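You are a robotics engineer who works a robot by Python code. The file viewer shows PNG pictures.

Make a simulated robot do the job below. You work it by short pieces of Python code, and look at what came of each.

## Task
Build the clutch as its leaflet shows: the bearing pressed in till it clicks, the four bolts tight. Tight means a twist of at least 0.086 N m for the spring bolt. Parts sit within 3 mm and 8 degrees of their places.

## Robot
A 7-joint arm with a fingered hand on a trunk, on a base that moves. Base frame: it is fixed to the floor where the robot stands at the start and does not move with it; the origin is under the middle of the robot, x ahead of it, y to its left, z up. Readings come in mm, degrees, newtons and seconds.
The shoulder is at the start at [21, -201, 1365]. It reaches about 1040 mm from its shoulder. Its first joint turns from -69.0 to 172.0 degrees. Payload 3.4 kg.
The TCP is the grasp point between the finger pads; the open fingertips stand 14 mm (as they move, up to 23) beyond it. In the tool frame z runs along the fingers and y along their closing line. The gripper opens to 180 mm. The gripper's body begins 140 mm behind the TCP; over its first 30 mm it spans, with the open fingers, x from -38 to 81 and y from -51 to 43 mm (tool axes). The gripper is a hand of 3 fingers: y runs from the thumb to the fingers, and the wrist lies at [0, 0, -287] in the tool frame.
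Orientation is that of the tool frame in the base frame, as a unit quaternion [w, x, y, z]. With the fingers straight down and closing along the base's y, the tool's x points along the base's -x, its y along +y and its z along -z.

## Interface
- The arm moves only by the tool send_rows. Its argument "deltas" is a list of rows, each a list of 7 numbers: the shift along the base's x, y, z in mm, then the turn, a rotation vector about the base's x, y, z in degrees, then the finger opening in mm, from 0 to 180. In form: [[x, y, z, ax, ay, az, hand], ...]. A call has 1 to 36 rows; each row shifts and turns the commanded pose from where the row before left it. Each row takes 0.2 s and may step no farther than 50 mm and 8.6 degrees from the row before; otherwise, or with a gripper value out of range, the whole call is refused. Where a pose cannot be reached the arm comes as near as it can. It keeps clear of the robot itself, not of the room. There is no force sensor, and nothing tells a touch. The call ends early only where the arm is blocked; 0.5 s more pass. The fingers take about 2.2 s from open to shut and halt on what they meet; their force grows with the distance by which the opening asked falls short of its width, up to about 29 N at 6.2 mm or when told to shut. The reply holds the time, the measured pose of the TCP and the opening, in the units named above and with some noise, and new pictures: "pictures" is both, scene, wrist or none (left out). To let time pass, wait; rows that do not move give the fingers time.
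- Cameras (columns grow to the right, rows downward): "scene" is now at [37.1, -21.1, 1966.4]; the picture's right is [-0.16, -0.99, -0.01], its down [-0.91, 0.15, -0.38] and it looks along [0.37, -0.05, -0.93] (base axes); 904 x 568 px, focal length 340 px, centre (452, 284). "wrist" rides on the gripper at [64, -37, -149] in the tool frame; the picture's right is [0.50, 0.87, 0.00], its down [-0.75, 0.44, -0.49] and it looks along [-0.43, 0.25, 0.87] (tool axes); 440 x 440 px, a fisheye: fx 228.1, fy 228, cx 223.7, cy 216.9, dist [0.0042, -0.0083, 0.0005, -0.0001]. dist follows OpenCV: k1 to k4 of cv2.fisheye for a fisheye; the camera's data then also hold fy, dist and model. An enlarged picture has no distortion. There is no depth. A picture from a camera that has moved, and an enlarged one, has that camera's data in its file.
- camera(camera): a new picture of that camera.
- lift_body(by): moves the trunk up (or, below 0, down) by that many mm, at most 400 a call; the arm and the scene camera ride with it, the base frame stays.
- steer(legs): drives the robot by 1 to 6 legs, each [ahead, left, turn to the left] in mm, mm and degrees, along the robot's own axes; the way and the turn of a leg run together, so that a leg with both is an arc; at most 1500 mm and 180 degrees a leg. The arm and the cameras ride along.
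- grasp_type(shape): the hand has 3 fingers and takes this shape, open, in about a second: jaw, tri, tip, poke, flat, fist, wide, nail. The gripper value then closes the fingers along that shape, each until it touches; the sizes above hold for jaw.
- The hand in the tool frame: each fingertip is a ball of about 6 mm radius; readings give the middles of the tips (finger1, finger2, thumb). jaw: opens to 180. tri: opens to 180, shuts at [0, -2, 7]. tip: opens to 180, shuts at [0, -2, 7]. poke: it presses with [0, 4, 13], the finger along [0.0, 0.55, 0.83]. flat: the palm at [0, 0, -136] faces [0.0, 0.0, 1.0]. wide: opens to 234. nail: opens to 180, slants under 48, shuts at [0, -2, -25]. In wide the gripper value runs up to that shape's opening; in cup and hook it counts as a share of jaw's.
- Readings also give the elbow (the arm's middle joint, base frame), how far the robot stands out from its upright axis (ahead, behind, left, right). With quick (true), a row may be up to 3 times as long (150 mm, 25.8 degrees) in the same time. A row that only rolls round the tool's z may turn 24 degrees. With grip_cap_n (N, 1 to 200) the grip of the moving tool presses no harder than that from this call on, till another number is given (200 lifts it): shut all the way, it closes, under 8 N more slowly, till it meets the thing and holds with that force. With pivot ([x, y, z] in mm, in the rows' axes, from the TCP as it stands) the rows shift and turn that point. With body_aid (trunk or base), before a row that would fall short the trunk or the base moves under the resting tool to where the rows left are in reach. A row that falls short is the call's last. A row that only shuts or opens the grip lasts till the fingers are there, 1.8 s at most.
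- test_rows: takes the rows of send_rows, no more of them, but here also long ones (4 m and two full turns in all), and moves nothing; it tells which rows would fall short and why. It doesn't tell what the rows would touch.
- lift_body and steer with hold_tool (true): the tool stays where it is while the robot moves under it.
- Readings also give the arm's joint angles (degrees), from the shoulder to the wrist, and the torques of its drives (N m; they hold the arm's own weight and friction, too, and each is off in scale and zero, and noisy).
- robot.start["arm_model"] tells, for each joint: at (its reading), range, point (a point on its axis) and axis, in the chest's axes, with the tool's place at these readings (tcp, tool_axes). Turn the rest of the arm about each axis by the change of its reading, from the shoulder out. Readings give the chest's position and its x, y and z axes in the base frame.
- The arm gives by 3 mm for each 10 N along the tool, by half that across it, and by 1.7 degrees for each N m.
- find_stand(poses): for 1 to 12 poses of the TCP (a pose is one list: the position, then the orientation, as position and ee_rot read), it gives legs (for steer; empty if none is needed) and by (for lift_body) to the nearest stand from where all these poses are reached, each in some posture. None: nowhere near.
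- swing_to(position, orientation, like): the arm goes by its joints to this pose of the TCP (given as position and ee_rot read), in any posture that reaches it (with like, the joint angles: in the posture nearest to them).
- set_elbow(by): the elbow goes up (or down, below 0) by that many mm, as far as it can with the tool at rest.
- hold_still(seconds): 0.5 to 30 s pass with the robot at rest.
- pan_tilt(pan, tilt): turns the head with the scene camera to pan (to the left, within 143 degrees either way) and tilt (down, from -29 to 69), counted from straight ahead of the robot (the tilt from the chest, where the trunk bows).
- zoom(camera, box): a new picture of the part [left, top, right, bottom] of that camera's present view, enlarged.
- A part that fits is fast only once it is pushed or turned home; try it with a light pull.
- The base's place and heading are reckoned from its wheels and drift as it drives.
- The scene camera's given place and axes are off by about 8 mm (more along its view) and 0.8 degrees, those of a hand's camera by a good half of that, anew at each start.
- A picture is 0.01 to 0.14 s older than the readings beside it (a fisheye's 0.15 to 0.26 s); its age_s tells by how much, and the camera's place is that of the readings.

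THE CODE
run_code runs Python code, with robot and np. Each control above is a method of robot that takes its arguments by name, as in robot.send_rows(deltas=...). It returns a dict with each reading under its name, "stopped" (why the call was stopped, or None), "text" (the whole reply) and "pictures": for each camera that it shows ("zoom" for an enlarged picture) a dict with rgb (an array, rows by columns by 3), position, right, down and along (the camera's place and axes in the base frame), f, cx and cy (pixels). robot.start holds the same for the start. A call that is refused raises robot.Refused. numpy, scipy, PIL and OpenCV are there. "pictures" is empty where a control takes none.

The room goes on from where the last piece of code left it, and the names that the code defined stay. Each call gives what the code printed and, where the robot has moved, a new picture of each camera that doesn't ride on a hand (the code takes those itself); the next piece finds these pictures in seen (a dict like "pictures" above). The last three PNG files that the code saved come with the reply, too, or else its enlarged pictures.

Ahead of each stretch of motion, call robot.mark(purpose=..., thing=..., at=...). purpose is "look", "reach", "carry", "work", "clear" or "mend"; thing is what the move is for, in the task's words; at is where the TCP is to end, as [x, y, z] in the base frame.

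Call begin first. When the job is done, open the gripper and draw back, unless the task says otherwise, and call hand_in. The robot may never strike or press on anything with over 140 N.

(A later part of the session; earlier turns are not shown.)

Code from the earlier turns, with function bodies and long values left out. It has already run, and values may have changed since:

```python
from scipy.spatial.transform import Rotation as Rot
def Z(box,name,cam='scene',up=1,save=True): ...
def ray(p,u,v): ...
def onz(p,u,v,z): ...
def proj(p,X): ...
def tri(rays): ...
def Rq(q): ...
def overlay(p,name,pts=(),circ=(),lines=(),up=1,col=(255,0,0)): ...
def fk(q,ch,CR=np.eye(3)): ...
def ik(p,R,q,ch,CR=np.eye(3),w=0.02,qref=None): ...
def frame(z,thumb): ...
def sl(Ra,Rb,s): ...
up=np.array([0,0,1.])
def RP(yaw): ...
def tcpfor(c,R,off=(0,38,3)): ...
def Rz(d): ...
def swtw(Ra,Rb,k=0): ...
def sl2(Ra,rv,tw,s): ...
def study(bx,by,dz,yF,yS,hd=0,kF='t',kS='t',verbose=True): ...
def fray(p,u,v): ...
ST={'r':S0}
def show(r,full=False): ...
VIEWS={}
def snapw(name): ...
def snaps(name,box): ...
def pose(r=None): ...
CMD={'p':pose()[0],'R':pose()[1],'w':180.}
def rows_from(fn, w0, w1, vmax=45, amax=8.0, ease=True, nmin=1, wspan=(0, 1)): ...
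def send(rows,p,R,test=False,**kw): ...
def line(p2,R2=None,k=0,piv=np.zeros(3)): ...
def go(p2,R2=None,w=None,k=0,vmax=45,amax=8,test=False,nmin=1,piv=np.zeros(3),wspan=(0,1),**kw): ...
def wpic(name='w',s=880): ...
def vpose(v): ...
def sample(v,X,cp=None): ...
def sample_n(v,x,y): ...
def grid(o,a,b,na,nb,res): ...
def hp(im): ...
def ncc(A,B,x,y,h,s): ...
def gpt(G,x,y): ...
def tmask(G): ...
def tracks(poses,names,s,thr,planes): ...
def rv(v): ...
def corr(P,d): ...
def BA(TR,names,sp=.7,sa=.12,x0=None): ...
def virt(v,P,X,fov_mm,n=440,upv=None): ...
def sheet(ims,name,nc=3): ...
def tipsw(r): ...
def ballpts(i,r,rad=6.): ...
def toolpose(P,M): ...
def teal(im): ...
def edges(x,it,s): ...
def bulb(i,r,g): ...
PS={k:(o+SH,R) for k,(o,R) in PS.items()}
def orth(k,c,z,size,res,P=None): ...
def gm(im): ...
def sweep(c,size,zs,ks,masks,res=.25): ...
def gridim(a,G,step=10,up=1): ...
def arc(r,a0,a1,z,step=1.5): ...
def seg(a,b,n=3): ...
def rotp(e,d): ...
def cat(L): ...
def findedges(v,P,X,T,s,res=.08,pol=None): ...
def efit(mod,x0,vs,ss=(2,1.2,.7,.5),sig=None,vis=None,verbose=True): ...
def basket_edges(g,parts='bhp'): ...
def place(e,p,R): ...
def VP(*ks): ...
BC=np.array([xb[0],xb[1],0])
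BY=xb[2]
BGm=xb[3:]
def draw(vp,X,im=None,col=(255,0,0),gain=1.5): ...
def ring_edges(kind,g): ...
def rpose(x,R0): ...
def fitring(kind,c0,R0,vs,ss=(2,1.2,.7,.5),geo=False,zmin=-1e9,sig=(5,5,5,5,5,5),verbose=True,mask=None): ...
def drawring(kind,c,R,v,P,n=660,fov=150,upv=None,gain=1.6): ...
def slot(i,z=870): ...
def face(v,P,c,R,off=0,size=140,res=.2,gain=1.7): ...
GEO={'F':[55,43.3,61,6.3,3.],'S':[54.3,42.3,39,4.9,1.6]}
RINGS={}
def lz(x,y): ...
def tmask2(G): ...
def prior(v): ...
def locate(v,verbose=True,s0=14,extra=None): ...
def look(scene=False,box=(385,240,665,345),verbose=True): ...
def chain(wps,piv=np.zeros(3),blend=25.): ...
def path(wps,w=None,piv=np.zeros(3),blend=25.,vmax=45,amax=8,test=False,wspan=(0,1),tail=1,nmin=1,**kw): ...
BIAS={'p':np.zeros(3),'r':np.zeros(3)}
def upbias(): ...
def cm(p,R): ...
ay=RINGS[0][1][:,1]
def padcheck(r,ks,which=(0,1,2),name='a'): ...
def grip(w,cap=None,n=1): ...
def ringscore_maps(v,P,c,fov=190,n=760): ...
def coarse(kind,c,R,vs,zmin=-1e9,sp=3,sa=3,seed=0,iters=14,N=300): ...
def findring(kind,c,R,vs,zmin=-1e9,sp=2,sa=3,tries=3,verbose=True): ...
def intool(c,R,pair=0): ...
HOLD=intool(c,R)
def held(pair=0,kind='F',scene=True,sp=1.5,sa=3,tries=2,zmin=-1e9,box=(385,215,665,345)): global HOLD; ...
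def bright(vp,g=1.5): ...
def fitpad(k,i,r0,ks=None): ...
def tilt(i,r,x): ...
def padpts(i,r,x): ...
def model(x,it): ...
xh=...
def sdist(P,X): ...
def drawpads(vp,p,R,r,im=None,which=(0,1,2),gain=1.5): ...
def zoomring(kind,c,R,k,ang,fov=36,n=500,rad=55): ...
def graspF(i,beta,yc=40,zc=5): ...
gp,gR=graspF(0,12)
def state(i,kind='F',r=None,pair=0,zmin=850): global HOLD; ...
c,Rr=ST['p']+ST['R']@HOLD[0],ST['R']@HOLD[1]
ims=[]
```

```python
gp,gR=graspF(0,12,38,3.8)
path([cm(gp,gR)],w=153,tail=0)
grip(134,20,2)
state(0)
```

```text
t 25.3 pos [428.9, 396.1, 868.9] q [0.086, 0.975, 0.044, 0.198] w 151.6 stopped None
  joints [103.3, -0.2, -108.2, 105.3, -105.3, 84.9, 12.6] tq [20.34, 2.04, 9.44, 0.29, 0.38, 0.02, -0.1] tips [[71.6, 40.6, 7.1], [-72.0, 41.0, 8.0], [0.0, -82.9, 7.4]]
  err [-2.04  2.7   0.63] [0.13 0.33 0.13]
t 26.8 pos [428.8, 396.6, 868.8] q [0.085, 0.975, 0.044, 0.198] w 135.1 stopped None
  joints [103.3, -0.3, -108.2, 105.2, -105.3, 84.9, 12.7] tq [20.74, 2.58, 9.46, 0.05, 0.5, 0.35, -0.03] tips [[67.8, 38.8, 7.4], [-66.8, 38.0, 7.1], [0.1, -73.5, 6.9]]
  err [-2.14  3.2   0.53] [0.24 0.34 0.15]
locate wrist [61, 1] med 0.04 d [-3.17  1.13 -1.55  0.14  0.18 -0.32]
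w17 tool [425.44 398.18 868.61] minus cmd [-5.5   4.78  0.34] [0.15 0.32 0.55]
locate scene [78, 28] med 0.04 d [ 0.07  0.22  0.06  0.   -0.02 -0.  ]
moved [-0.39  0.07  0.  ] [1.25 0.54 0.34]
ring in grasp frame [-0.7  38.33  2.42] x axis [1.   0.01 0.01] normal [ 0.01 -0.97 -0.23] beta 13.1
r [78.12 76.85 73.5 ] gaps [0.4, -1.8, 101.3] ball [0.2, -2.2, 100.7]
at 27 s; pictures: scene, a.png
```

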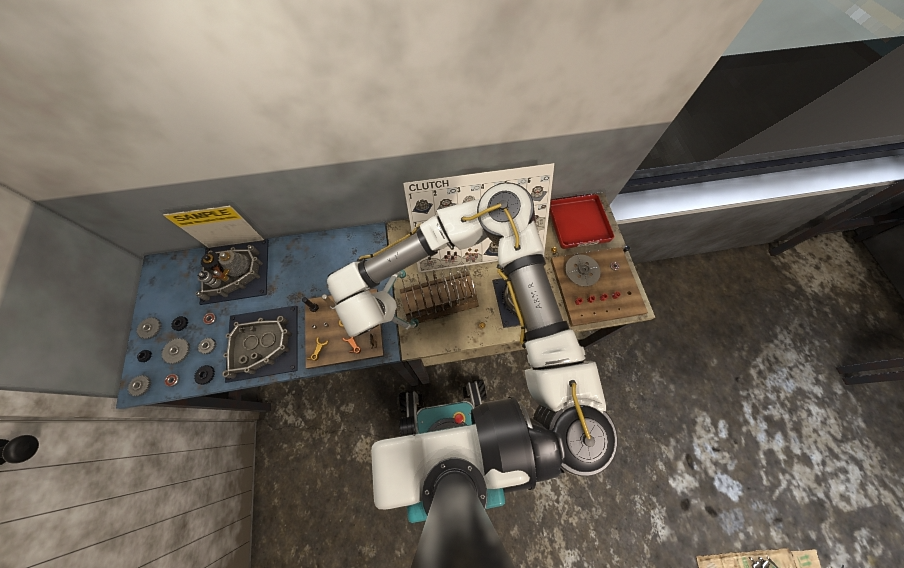

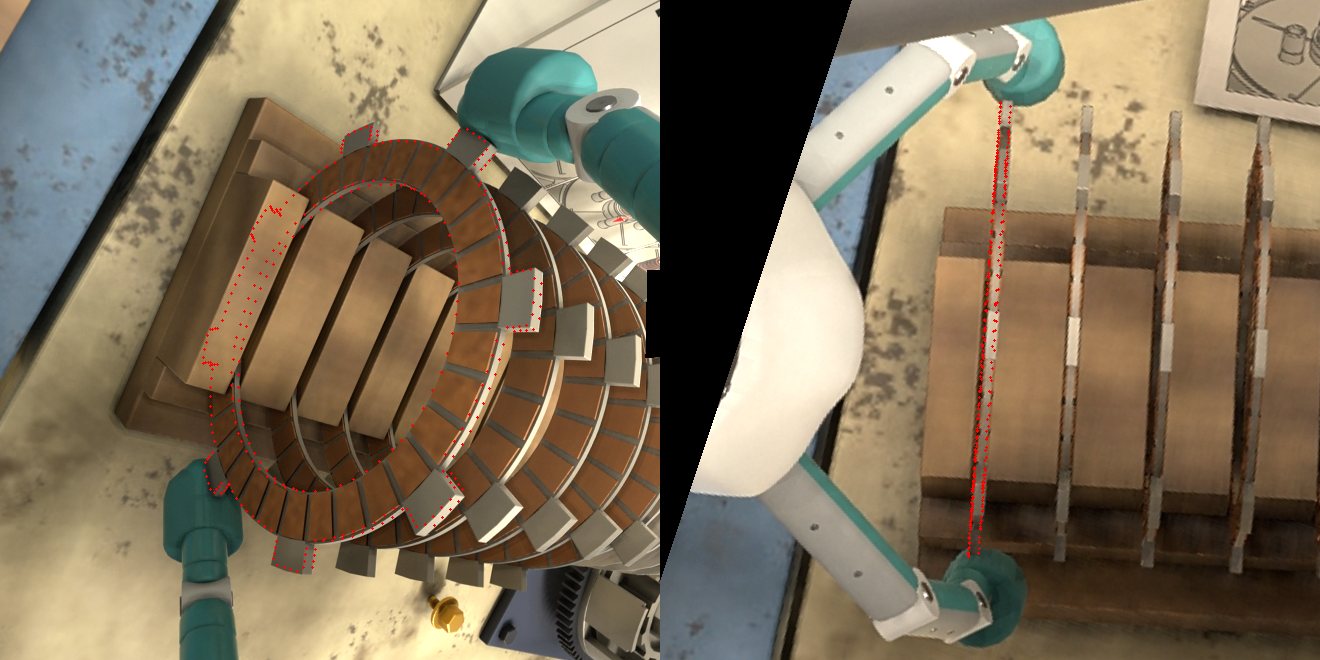

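```python
robot.mark(purpose='carry',thing='friction plate',at=[400,7,890])
p=CMD['p'].copy()
path([(p+[0,0,45],None),(p+[-5,-5,135],None)],vmax=22)
c,R=held()
```

```text
t 29.3 pos [423.1, 390.3, 1003.6] q [0.086, 0.975, 0.044, 0.198] w 134.0 stopped None
  joints [113.7, 4.4, -97.1, 107.3, -93.1, 92.5, 6.5] tq [20.34, 2.38, 9.57, -1.95, 0.43, 0.09, 0.01] tips [[65.3, 37.7, 6.6], [-66.3, 38.0, 6.8], [0.1, -73.5, 6.9]]
  err [-2.84  1.9   0.33] [0.13 0.33 0.13]
locate wrist [84, 53] med 0.05 d [-2.1   1.36 -0.64  0.12 -0.02 -0.31]
w18 tool [ 421.21  391.66 1004.  ] minus cmd [-4.73  3.26  0.72] [0.24 0.44 0.54]
locate scene [90, 75] med 0.04 d [ 0.25  0.2  -0.04 -0.   -0.03 -0.01]
scores [0.66, 0.66]
fit [ 423.89  354.49 1008.94    0.18    0.1     0.03] [(307, 0.14), (186, 0.18)] of 464
ring in grasp frame [-0.34 37.54  1.98] x axis [ 1. -0. -0.] normal [-0.   -0.98 -0.2 ] beta 11.3
at 29 s; pictures: scene, a.png
```

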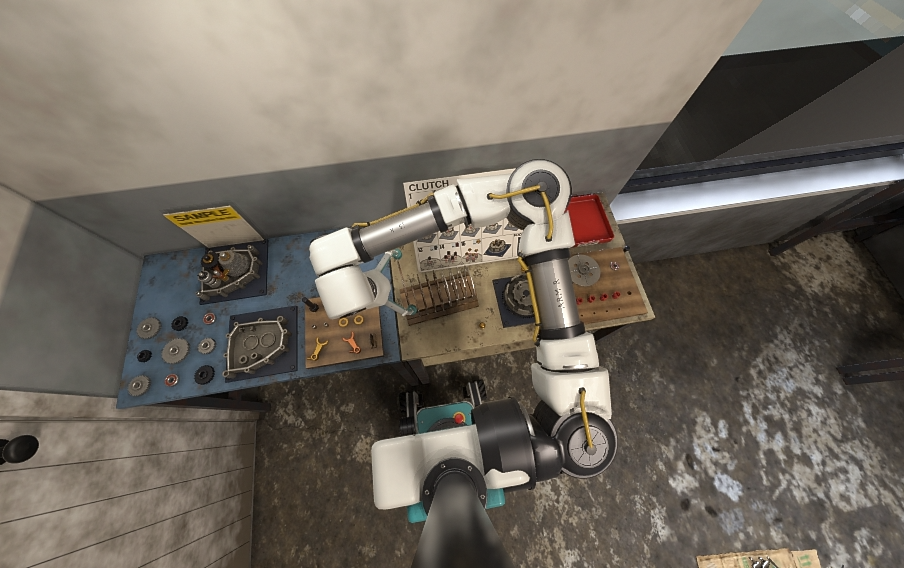

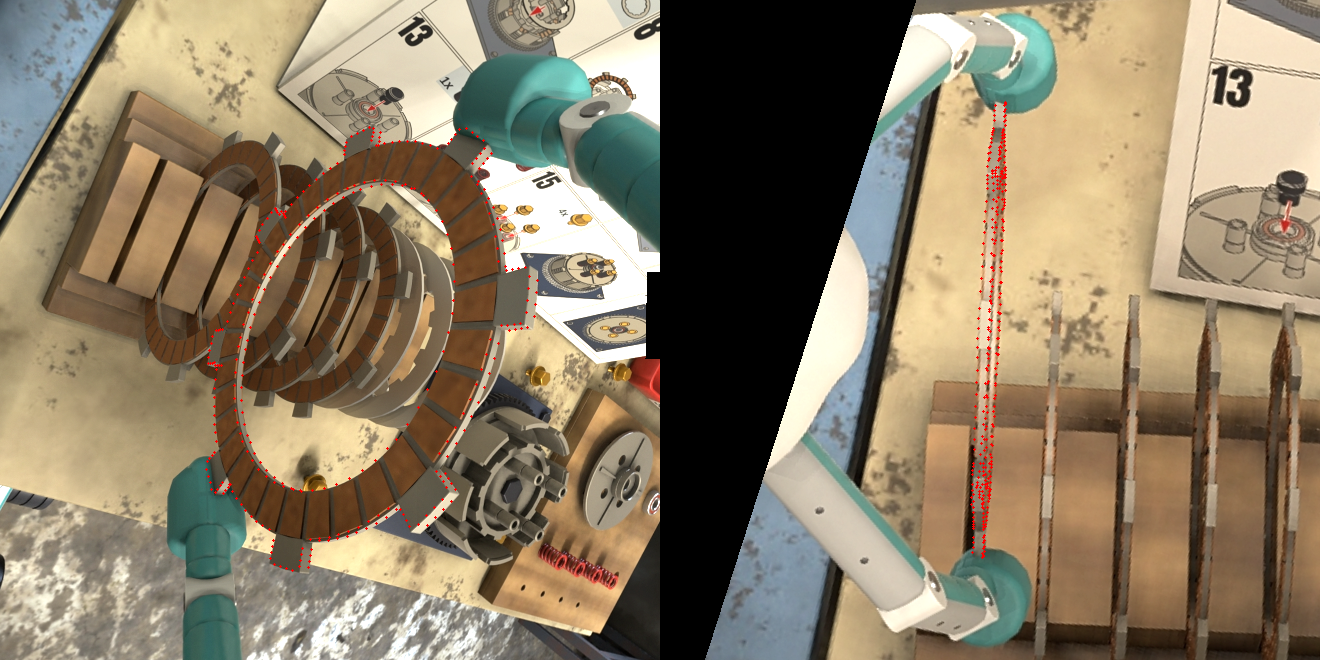

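```python
def toolfor(c,Rr): R=Rr@HOLD[1].T;return np.array(c,float)-R@HOLD[0],R
RB=Rz(BY)
BIAS['p']=np.array([-2,1,.5]);BIAS['r']=np.zeros(3)
p2,R2=cm(*toolfor(BC+[0,0,903],RB));r_,tw=swtw(CMD['R'],R2)
Rm=sl2(CMD['R'],r_,tw,.75);pm=np.array([405,90,1000])-Rm@HOLD[0]
print(p2,tw)
wps=[(pm,Rm),(p2+[0,0,35],R2),(p2,R2)]
path(wps,piv=HOLD[0],blend=40,vmax=35,amax=6,test=True)
```

```text
[402.62  11.07 939.71] 24.614585866831263
19 every row is in reach
fingertips at the last pose, as now bent (base frame): [[466.0, 14.0, 902.0], [334.0, 11.0, 902.0], [399.0, 34.0, 1010.0]]
at 29 s; pictures: scene
```

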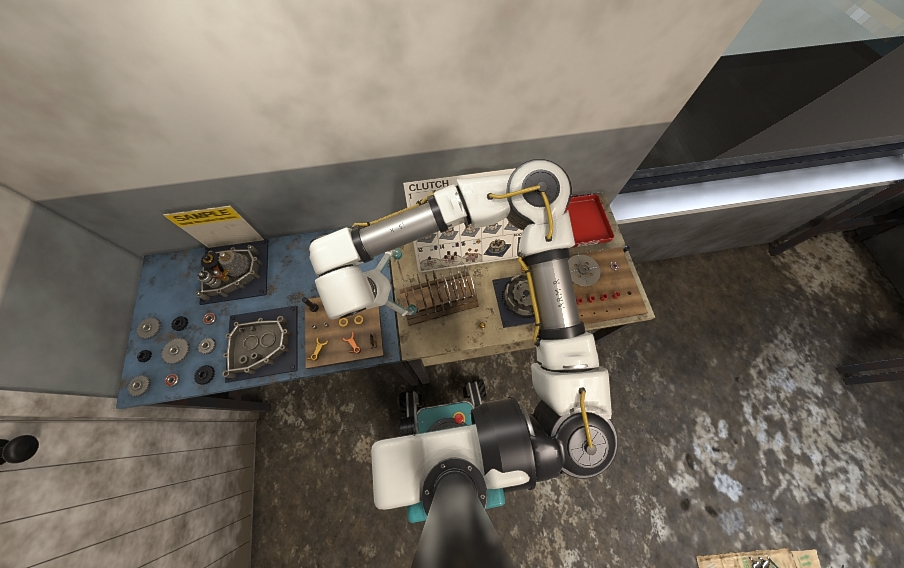

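```python
path(wps,piv=HOLD[0],blend=40,vmax=35,amax=6)
c,R=held(sa=5,tries=3)
def vsb(c,R,kind):
    Q=RB.T@R;per=45 if kind=='F' else 30;a=np.degrees(np.arctan2(Q[1,0],Q[0,0]));n=R[:,2]*np.sign(R[2,2])
    print('vs basket',c-BC,'yaw',round((a+per/2)%per-per/2,2),'tilt x,y',np.degrees([-n[1],n[0]]))
vsb(c,R,'F');wpic('w')
```

```text
t 34.2 pos [399.9, 12.9, 939.3] q [-0.635, 0.773, 0.007, -0.008] w 133.7 stopped None
  joints [68.3, 85.1, -105.4, 92.0, -8.4, 76.7, -128.6] tq [10.72, 8.49, 8.85, 1.17, 0.69, 0.43, -0.06] tips [[64.9, 37.7, 7.0], [-65.0, 36.9, 7.0], [0.1, -73.5, 6.9]]
  err [-2.72  1.83 -0.41] [ 0.06  0.08 -0.08]
locate wrist [37, 28] med 0.04 d [ 0.31 -0.2  -0.05 -0.21 -0.13 -0.12]
w19 tool [399.85  12.8  940.32] minus cmd [-2.77  1.73  0.61] [0.12 0.11 0.2 ]
locate scene [94, 129] med 0.03 d [-0.04 -0.05  0.09 -0.01 -0.02 -0.02]
scores [0.7, 0.7, 0.7]
fit [399.72   7.44 902.71  -0.11   0.04  -0.02] [(309, 0.11), (281, 0.17)] of 464
ring in grasp frame [-0.13 37.94  2.01] x axis [ 1. -0.  0.] normal [-0.   -0.97 -0.25] beta 14.3
vs basket [ -0.6    0.76 902.71] yaw 0.22 tilt x,y [3.18 0.3 ]
at 34 s; pictures: scene, a.png, w.png
```

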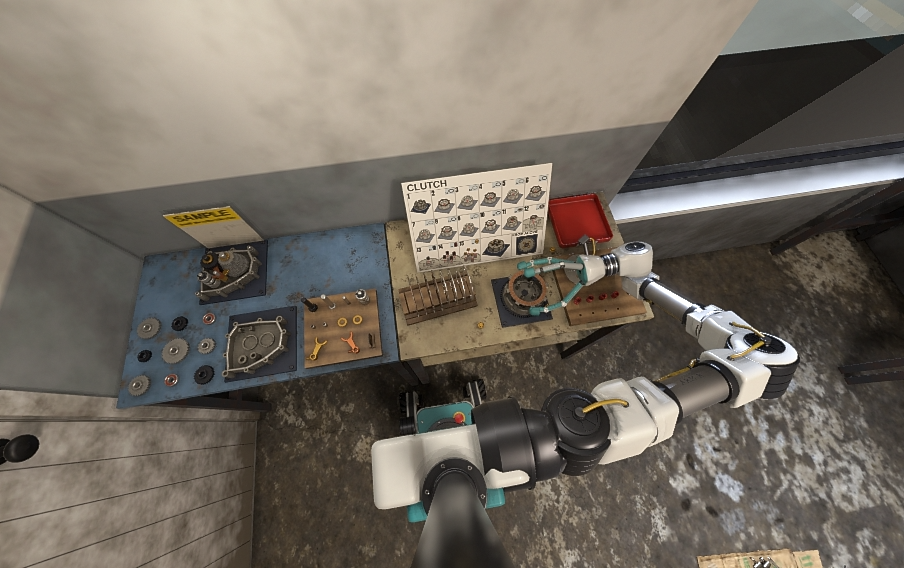

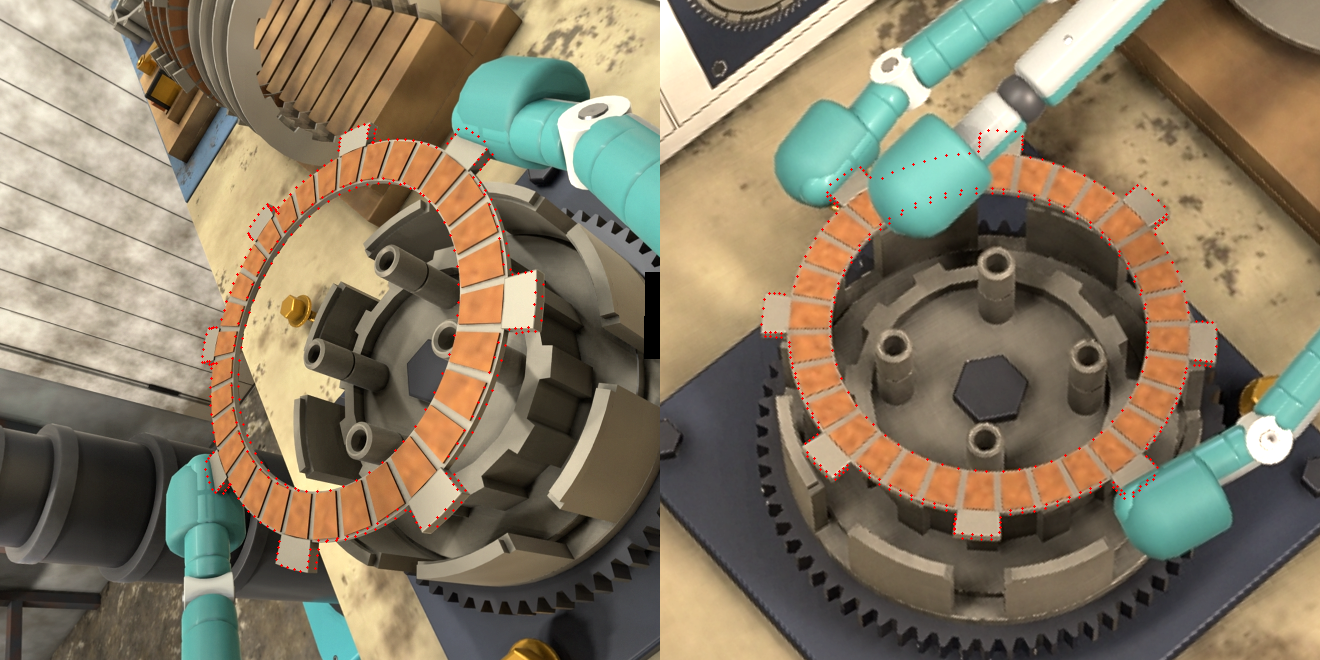

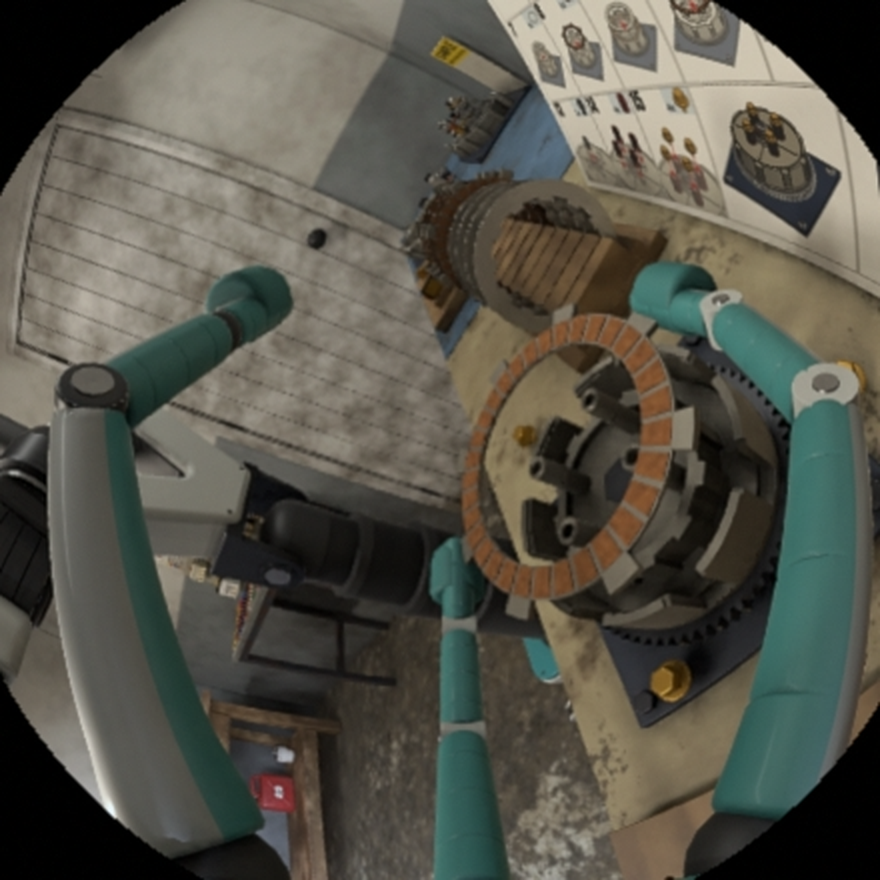

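```python
EB=basket_edges(BGm)
def basketfix(vs,parts=None):
    E=EB if parts is None else basket_edges(BGm,parts)
    x=efit(lambda x:place(E,BC+x[:3],Rz(BY+x[3])),[0,0,0,0],vs,ss=(1,.6,.4),sig=[1,1,1,.5],verbose=False);print('basket seen at',x);return x
basketfix(VP(ST['k']));basketfix(VP(ST['ks']))
def aim(z,Rr=None,d=(0,0)): return cm(*toolfor(BC+[d[0],d[1],z],RB if Rr is None else Rr))
upbias()
path([aim(874)],piv=HOLD[0],vmax=15)
c,R=held();vsb(c,R,'F');basketfix(VP(ST['k'],ST['ks']))
```

```text
basket seen at [-0.   -0.04 -0.14 -0.05]
basket seen at [ 0.17 -0.21 -0.55  0.01]
t 35.7 pos [399.8, 12.9, 911.4] q [-0.614, 0.789, 0.008, -0.008] w 133.8 stopped None
  joints [66.7, 84.1, -105.6, 91.1, -10.3, 74.3, -129.9] tq [10.8, 9.56, 9.0, 1.58, 0.63, 0.37, -0.02] tips [[64.9, 37.7, 7.0], [-65.0, 36.9, 7.0], [0.1, -73.5, 6.9]]
  err [-3.25  0.51  0.75] [0.22 0.26 0.22]
locate wrist [42, 17] med 0.05 d [ 0.87 -1.82  0.97 -0.18 -0.25 -0.21]
w20 tool [398.35  14.29 911.27] minus cmd [-4.7   1.91  0.62] [0.34 0.17 0.51]
locate scene [96, 129] med 0.03 d [-0.13 -0.07  0.07 -0.01 -0.02 -0.02]
scores [0.71, 0.71]
fit [398.17   6.95 874.1   -0.05   0.01   0.03] [(307, 0.12), (275, 0.18)] of 464
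ring in grasp frame [-0.33 37.84  1.94] x axis [ 1. -0.  0.] normal [-0.   -0.97 -0.25] beta 14.4
vs basket [ -2.14   0.27 874.1 ] yaw 0.32 tilt x,y [0.3  0.02]
basket seen at [-0.   -0.08 -0.07 -0.03]
at 36 s; pictures: scene, a.png
```

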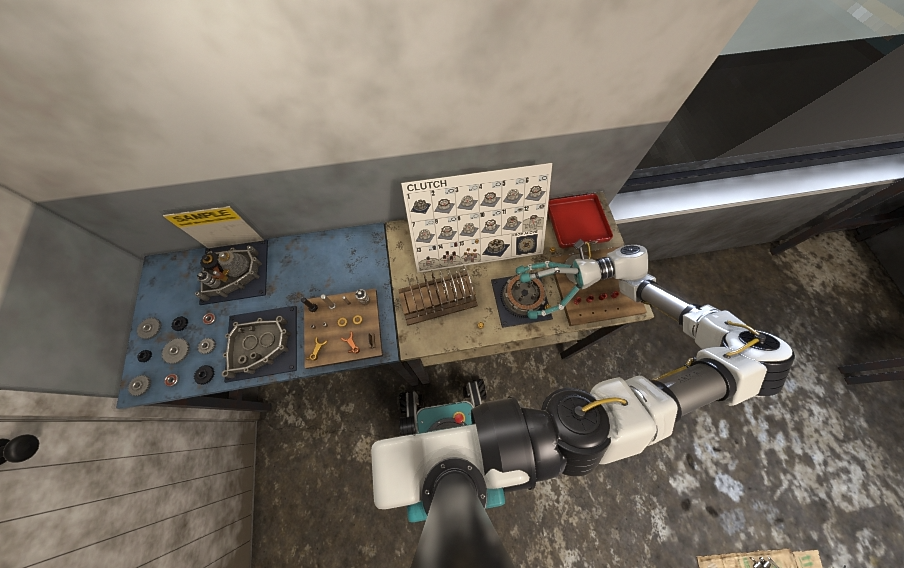

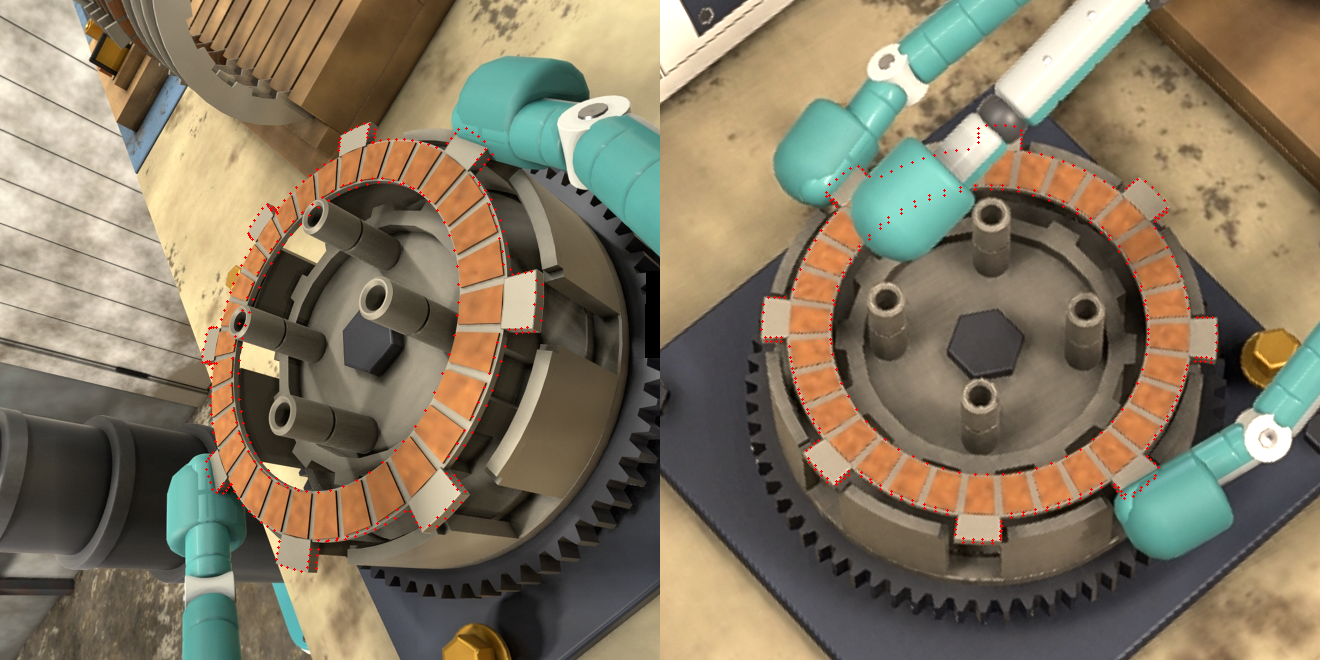

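```python
upbias()
path([aim(870.5)],piv=HOLD[0],vmax=15)
c,R=held();vsb(c,R,'F');basketfix(VP(ST['k'],ST['ks']))
```

```text
t 36.6 pos [402.3, 13.8, 907.4] q [-0.612, 0.791, 0.007, -0.004] w 133.8 stopped None
  joints [66.5, 83.8, -105.6, 91.0, -10.2, 73.7, -130.2] tq [9.82, 8.98, 8.55, 1.0, 0.8, 0.51, -0.05] tips [[64.9, 37.7, 7.0], [-65.0, 36.9, 7.0], [0.1, -73.5, 6.9]]
  err [-2.93  1.49  0.39] [ 0.2  -0.02  0.17]
locate wrist [41, 19] med 0.05 d [ 0.55 -1.07  0.83 -0.28  0.11 -0.13]
w21 tool [401.18  15.04 908.2 ] minus cmd [-4.04  2.73  1.19] [ 0.09 -0.15  0.37]
locate scene [96, 129] med 0.03 d [-0.08 -0.01  0.08 -0.01 -0.02 -0.02]
scores [0.69, 0.69]
fit [401.06   7.46 870.94  -0.04  -0.07  -0.04] [(303, 0.11), (274, 0.16)] of 464
ring in grasp frame [-0.44 37.96  2.1 ] x axis [ 1. -0.  0.] normal [-0.   -0.97 -0.25] beta 14.4
vs basket [  0.74   0.79 870.94] yaw -0.14 tilt x,y [-0.19 -0.28]
basket seen at [ 0.03 -0.07 -0.04 -0.05]
at 37 s; pictures: scene, a.png
```

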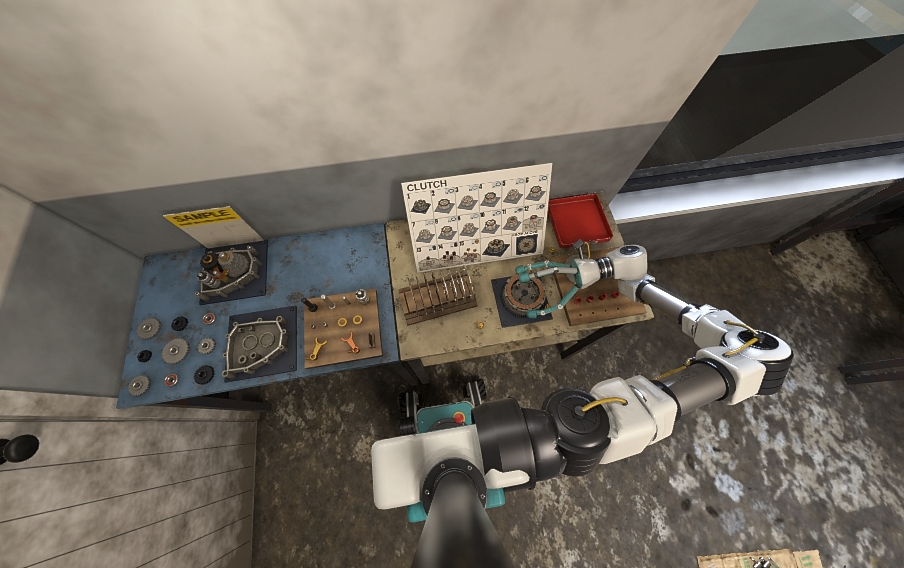

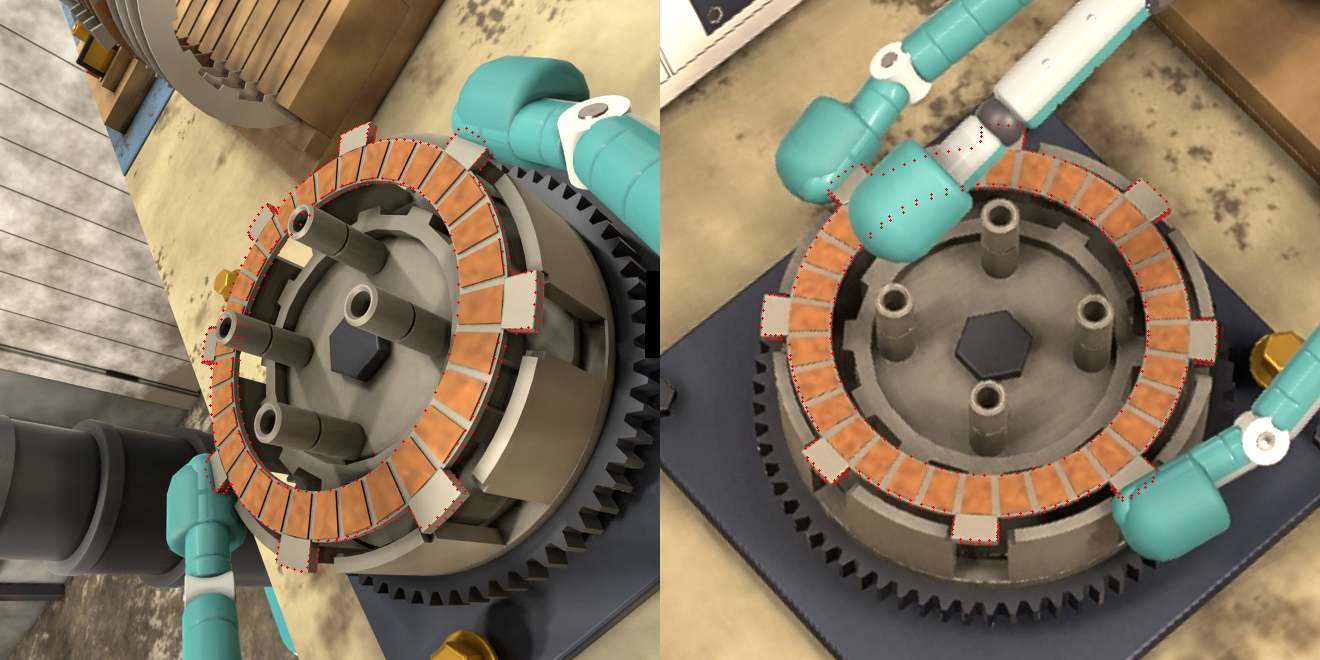

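```python
upbias()
path([aim(868.8),aim(860)],piv=HOLD[0],vmax=5,blend=2)
c,R=held(zmin=0);vsb(c,R,'F');basketfix(VP(ST['k'],ST['ks']))
```

```text
t 38.0 pos [401.8, 13.3, 896.5] q [-0.613, 0.79, 0.004, -0.008] w 133.8 stopped None
  joints [72.2, 82.7, -113.4, 89.8, -8.4, 73.9, -132.2] tq [10.13, 7.07, 8.51, 0.99, 0.63, 0.44, -0.01] tips [[64.9, 37.7, 7.0], [-65.0, 36.9, 7.0], [0.1, -73.5, 6.9]]
  err [-2.85  1.9   0.4 ] [0.16 0.28 0.03]
locate wrist [39, 13] med 0.05 d [ 1.74 -1.64  0.25 -0.24 -0.1  -0.23]
w22 tool [401.6   13.82 896.36] minus cmd [-3.05  2.43  0.27] [0.29 0.15 0.36]
locate scene [96, 129] med 0.02 d [-0.11 -0.2   0.13 -0.02 -0.01 -0.02]
scores [0.52, 0.52]
fit [401.1    6.64 859.26  -0.21   0.03   0.08] [(225, 0.11), (273, 0.2)] of 464
ring in grasp frame [-0.45 37.73  2.18] x axis [ 1. -0. -0.] normal [-0.   -0.97 -0.25] beta 14.2
vs basket [  0.79  -0.04 859.26] yaw -0.03 tilt x,y [-0.04  0.31]
basket seen at [-0.   -0.06 -0.08 -0.04]
at 38 s; pictures: scene, a.png
```

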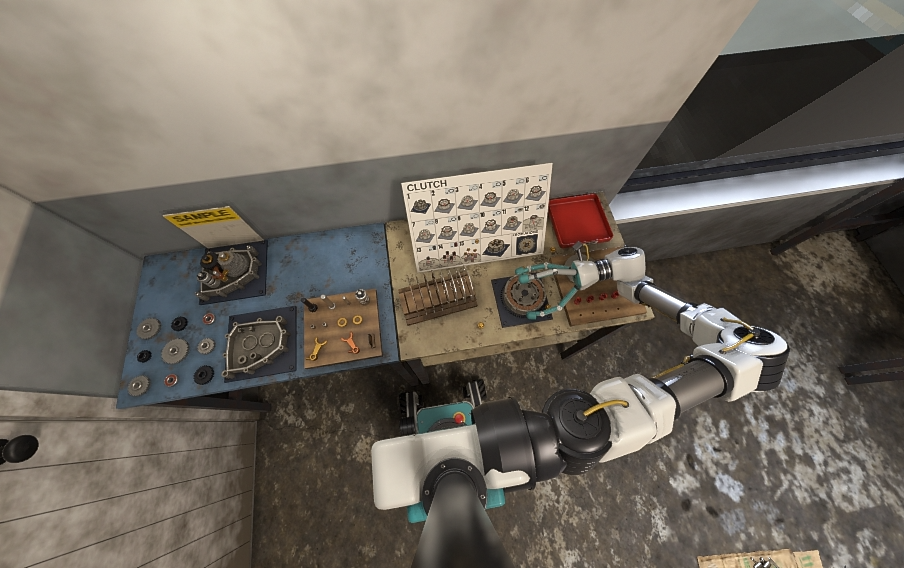

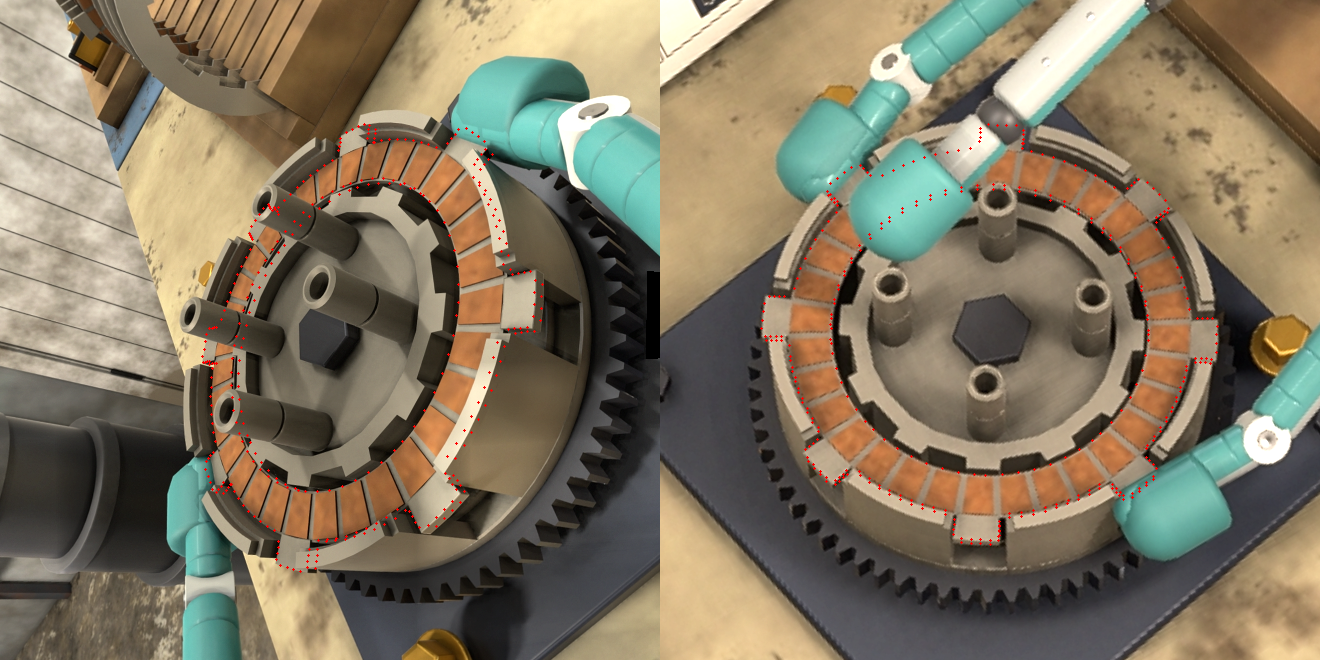

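```python
upbias()
path([aim(851,d=(.3,0))],piv=HOLD[0],vmax=6,tail=0)
robot.mark(purpose='clear',thing='friction plate',at=list(CMD['p']))
grip(152)
look(True)
def seated(kind,z,Rr=None):
    vs=VP(ST['k'],ST['ks'])
    def mask(X,P): return np.ones(len(X),bool)
    c,R=findring(kind,BC+[0,0,z],RB if Rr is None else Rr,VP(ST['ks']),sp=1,sa=1,tries=2);vsb(c,R,kind)
    sheet([bright(virt(*vs[0],BC+[0,0,855],170,660,up)),drawring(kind,c,R,*vs[1],fov=160,upv=up)],'a',2)
seated('F',843)
```

```text
t 38.9 pos [401.8, 12.2, 886.9] q [-0.614, 0.79, 0.005, -0.004] w 133.8 stopped None
  joints [71.2, 82.1, -113.6, 89.1, -7.9, 73.8, -133.8] tq [10.2, 7.41, 8.3, 1.12, 0.71, 0.38, -0.09] tips [[64.9, 37.7, 7.0], [-65.0, 36.9, 7.0], [0.1, -73.5, 6.9]]
  err [-2.16  0.79 -0.95] [ 0.21  0.15 -0.19]
t 40.2 pos [401.6, 12.4, 886.8] q [-0.614, 0.79, 0.005, -0.004] w 151.5 stopped None
  joints [71.2, 82.1, -113.6, 89.2, -7.9, 73.7, -133.8] tq [10.73, 7.93, 8.58, 1.1, 0.64, 0.46, -0.06] tips [[66.1, 40.9, 8.9], [-64.8, 41.0, 8.2], [-0.1, -82.0, 7.2]]
  err [-2.36  0.99 -1.05] [ 0.21  0.15 -0.19]
locate wrist [38, 9] med 0.04 d [ 0.29 -0.74  0.76 -0.24 -0.06 -0.25]
w23 tool [400.76  13.65 887.51] minus cmd [-3.21  2.24 -0.34] [0.23 0.08 0.34]
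locate scene [98, 54] med 0.03 d [-0.13 -0.22  0.16 -0.02 -0.01 -0.02]
scores [0.36, 0.36]
fit [401.91   6.24 842.76  -0.24  -0.26   0.06] [(199, 0.18)] of 464
vs basket [  1.59  -0.44 842.76] yaw -0.32 tilt x,y [-3.46 -0.2 ]
at 40 s; pictures: scene, a.png
```

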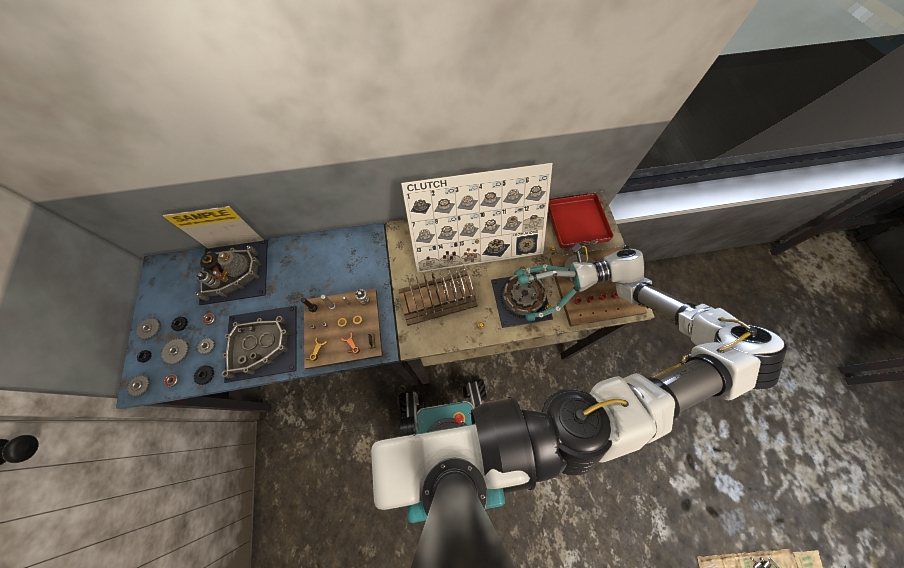

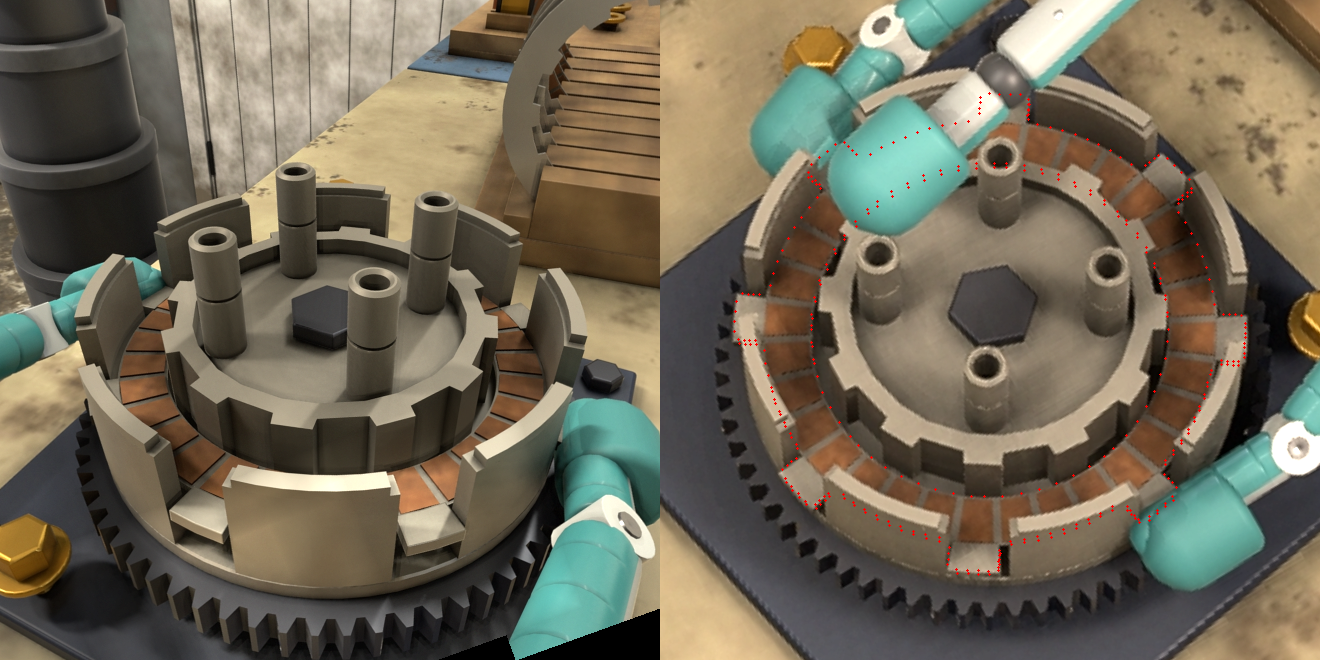

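```python
print(ST['r']['text'])
ims=[]
for k in(ST['k'],ST['ks']):
    for i in range(3):
        X=ST['p']+ST['R']@padpts(i,82,xh)[:480].mean(0);ims.append(drawpads(virt(VIEWS[k],PS[k],X,70,500,up),ST['p'],ST['R'],82,which=[i]))
sheet(ims,'a',3)
for i in(0,1):
    Q=ST['p']+padpts(i,82,xh)@ST['R'].T;j=Q[:,2].argmin();print(Q[j],np.hypot(*(Q[j]-BC)[:2]))
```

```text
clock: 40.2
position: [401.6, 12.4, 886.8]
ee_rot: [-0.614, 0.79, 0.005, -0.004]
width: 151.5
shape: jaw
fingertips: [[66.1, 40.9, 8.9], [-64.8, 41.0, 8.2], [-0.1, -82.0, 7.2]]
joint angles: [71.2, 82.1, -113.6, 89.2, -7.9, 73.7, -133.8]
joint torques: [10.73, 7.93, 8.58, 1.1, 0.64, 0.46, -0.06]
elbow: [106.5, -277.2, 1172.8]
joints allow a turn about the tool's z of: [310.0, -40.0]
trunk travel left (down, up): [-321.0, 221.0]
robot x, y, heading: [0.4, 296.7, 0.3]
stands out: [490.0, 263.0, 251.0, 655.0]
chest position: [17.2, 288.9, 1213.9]
chest axes: [[0.9984, 0.0043, -0.0571], [-0.004, 1.0, 0.0064], [0.0571, -0.0061, 0.9983]]
head pan, tilt: [-9.0, 67.7]
[476.97   7.95 832.31] 76.66322232432354
[325.     4.61 832.13] 75.35065835337664
at 40 s; pictures: a.png
```

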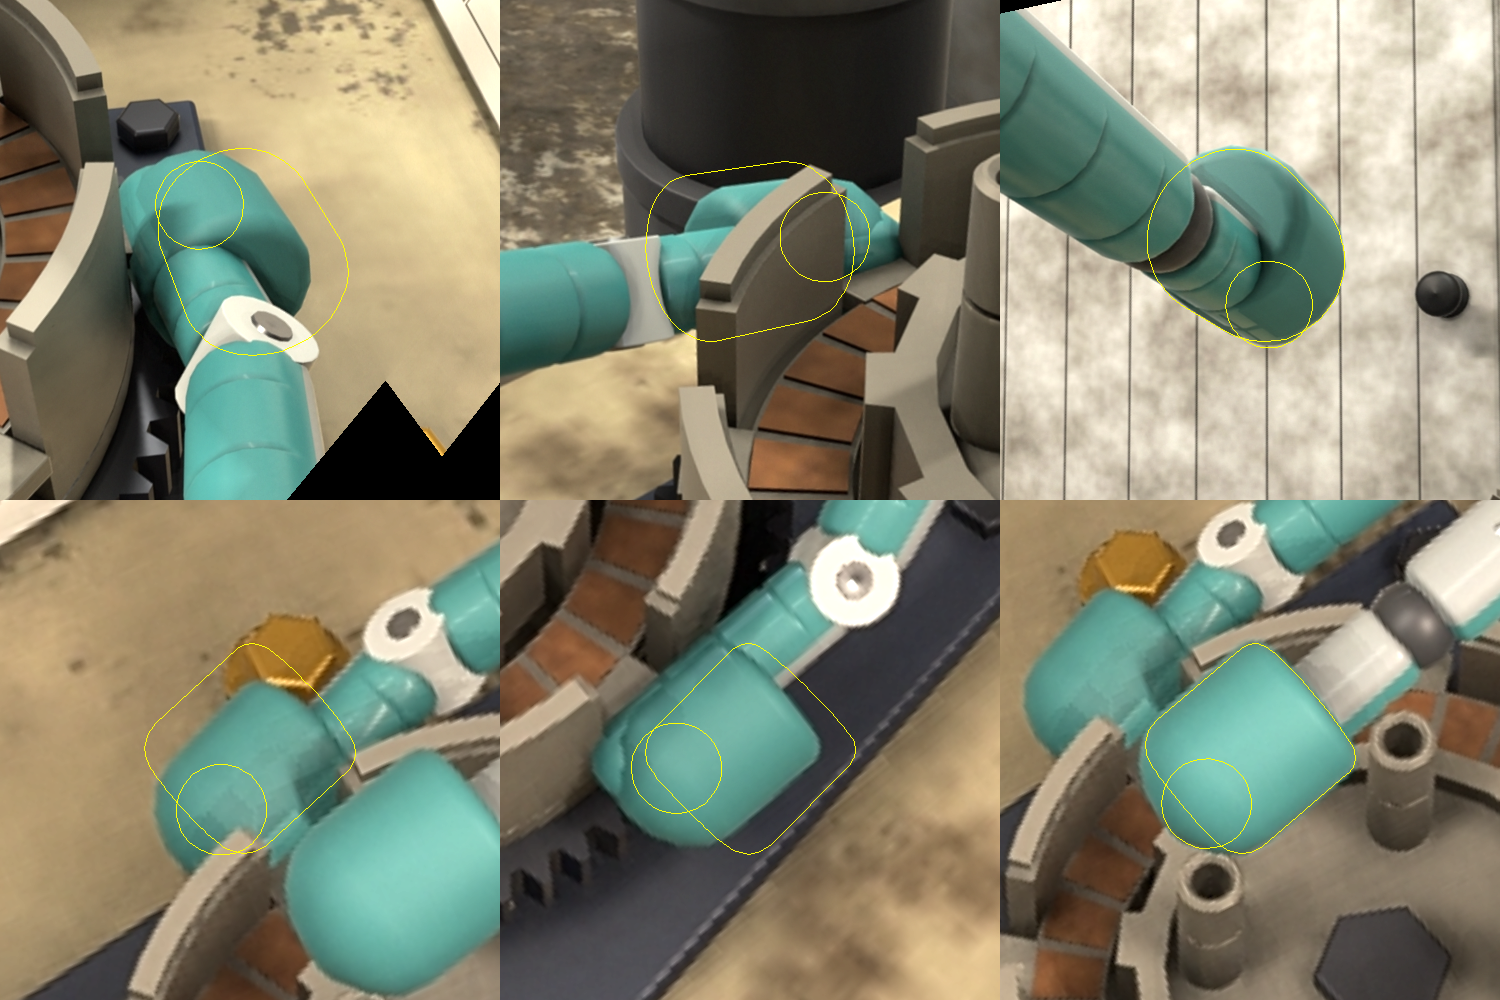

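```python
path([(CMD['p']+[0,0,4],None)],w=168,tail=2)
look(True);seated('F',843)
```

```text
t 41.5 pos [401.5, 12.9, 893.1] q [-0.614, 0.79, 0.006, -0.004] w 166.5 stopped None
  joints [71.5, 82.5, -113.2, 89.6, -8.3, 73.7, -133.1] tq [10.01, 7.17, 8.38, 0.78, 0.65, 0.48, -0.11] tips [[74.7, 44.1, 9.0], [-74.4, 43.8, 7.7], [0.0, -89.9, 7.0]]
  err [-2.46  1.49  1.25] [ 0.21  0.08 -0.1 ]
locate wrist [40, 13] med 0.05 d [ 1.32 -0.66  1.34 -0.26 -0.11 -0.13]
w24 tool [400.97  13.61 892.48] minus cmd [-2.99  2.2   0.64] [0.19 0.09 0.32]
locate scene [94, 54] med 0.03 d [-0.2  -0.18  0.17 -0.02 -0.01 -0.02]
scores [0.38, 0.38]
fit [400.28   8.18 844.75  -0.09  -0.42   0.22] [(204, 0.18)] of 464
vs basket [ -0.04   1.5  844.75] yaw -0.24 tilt x,y [-0.31  0.16]
at 42 s; pictures: scene, a.png
```

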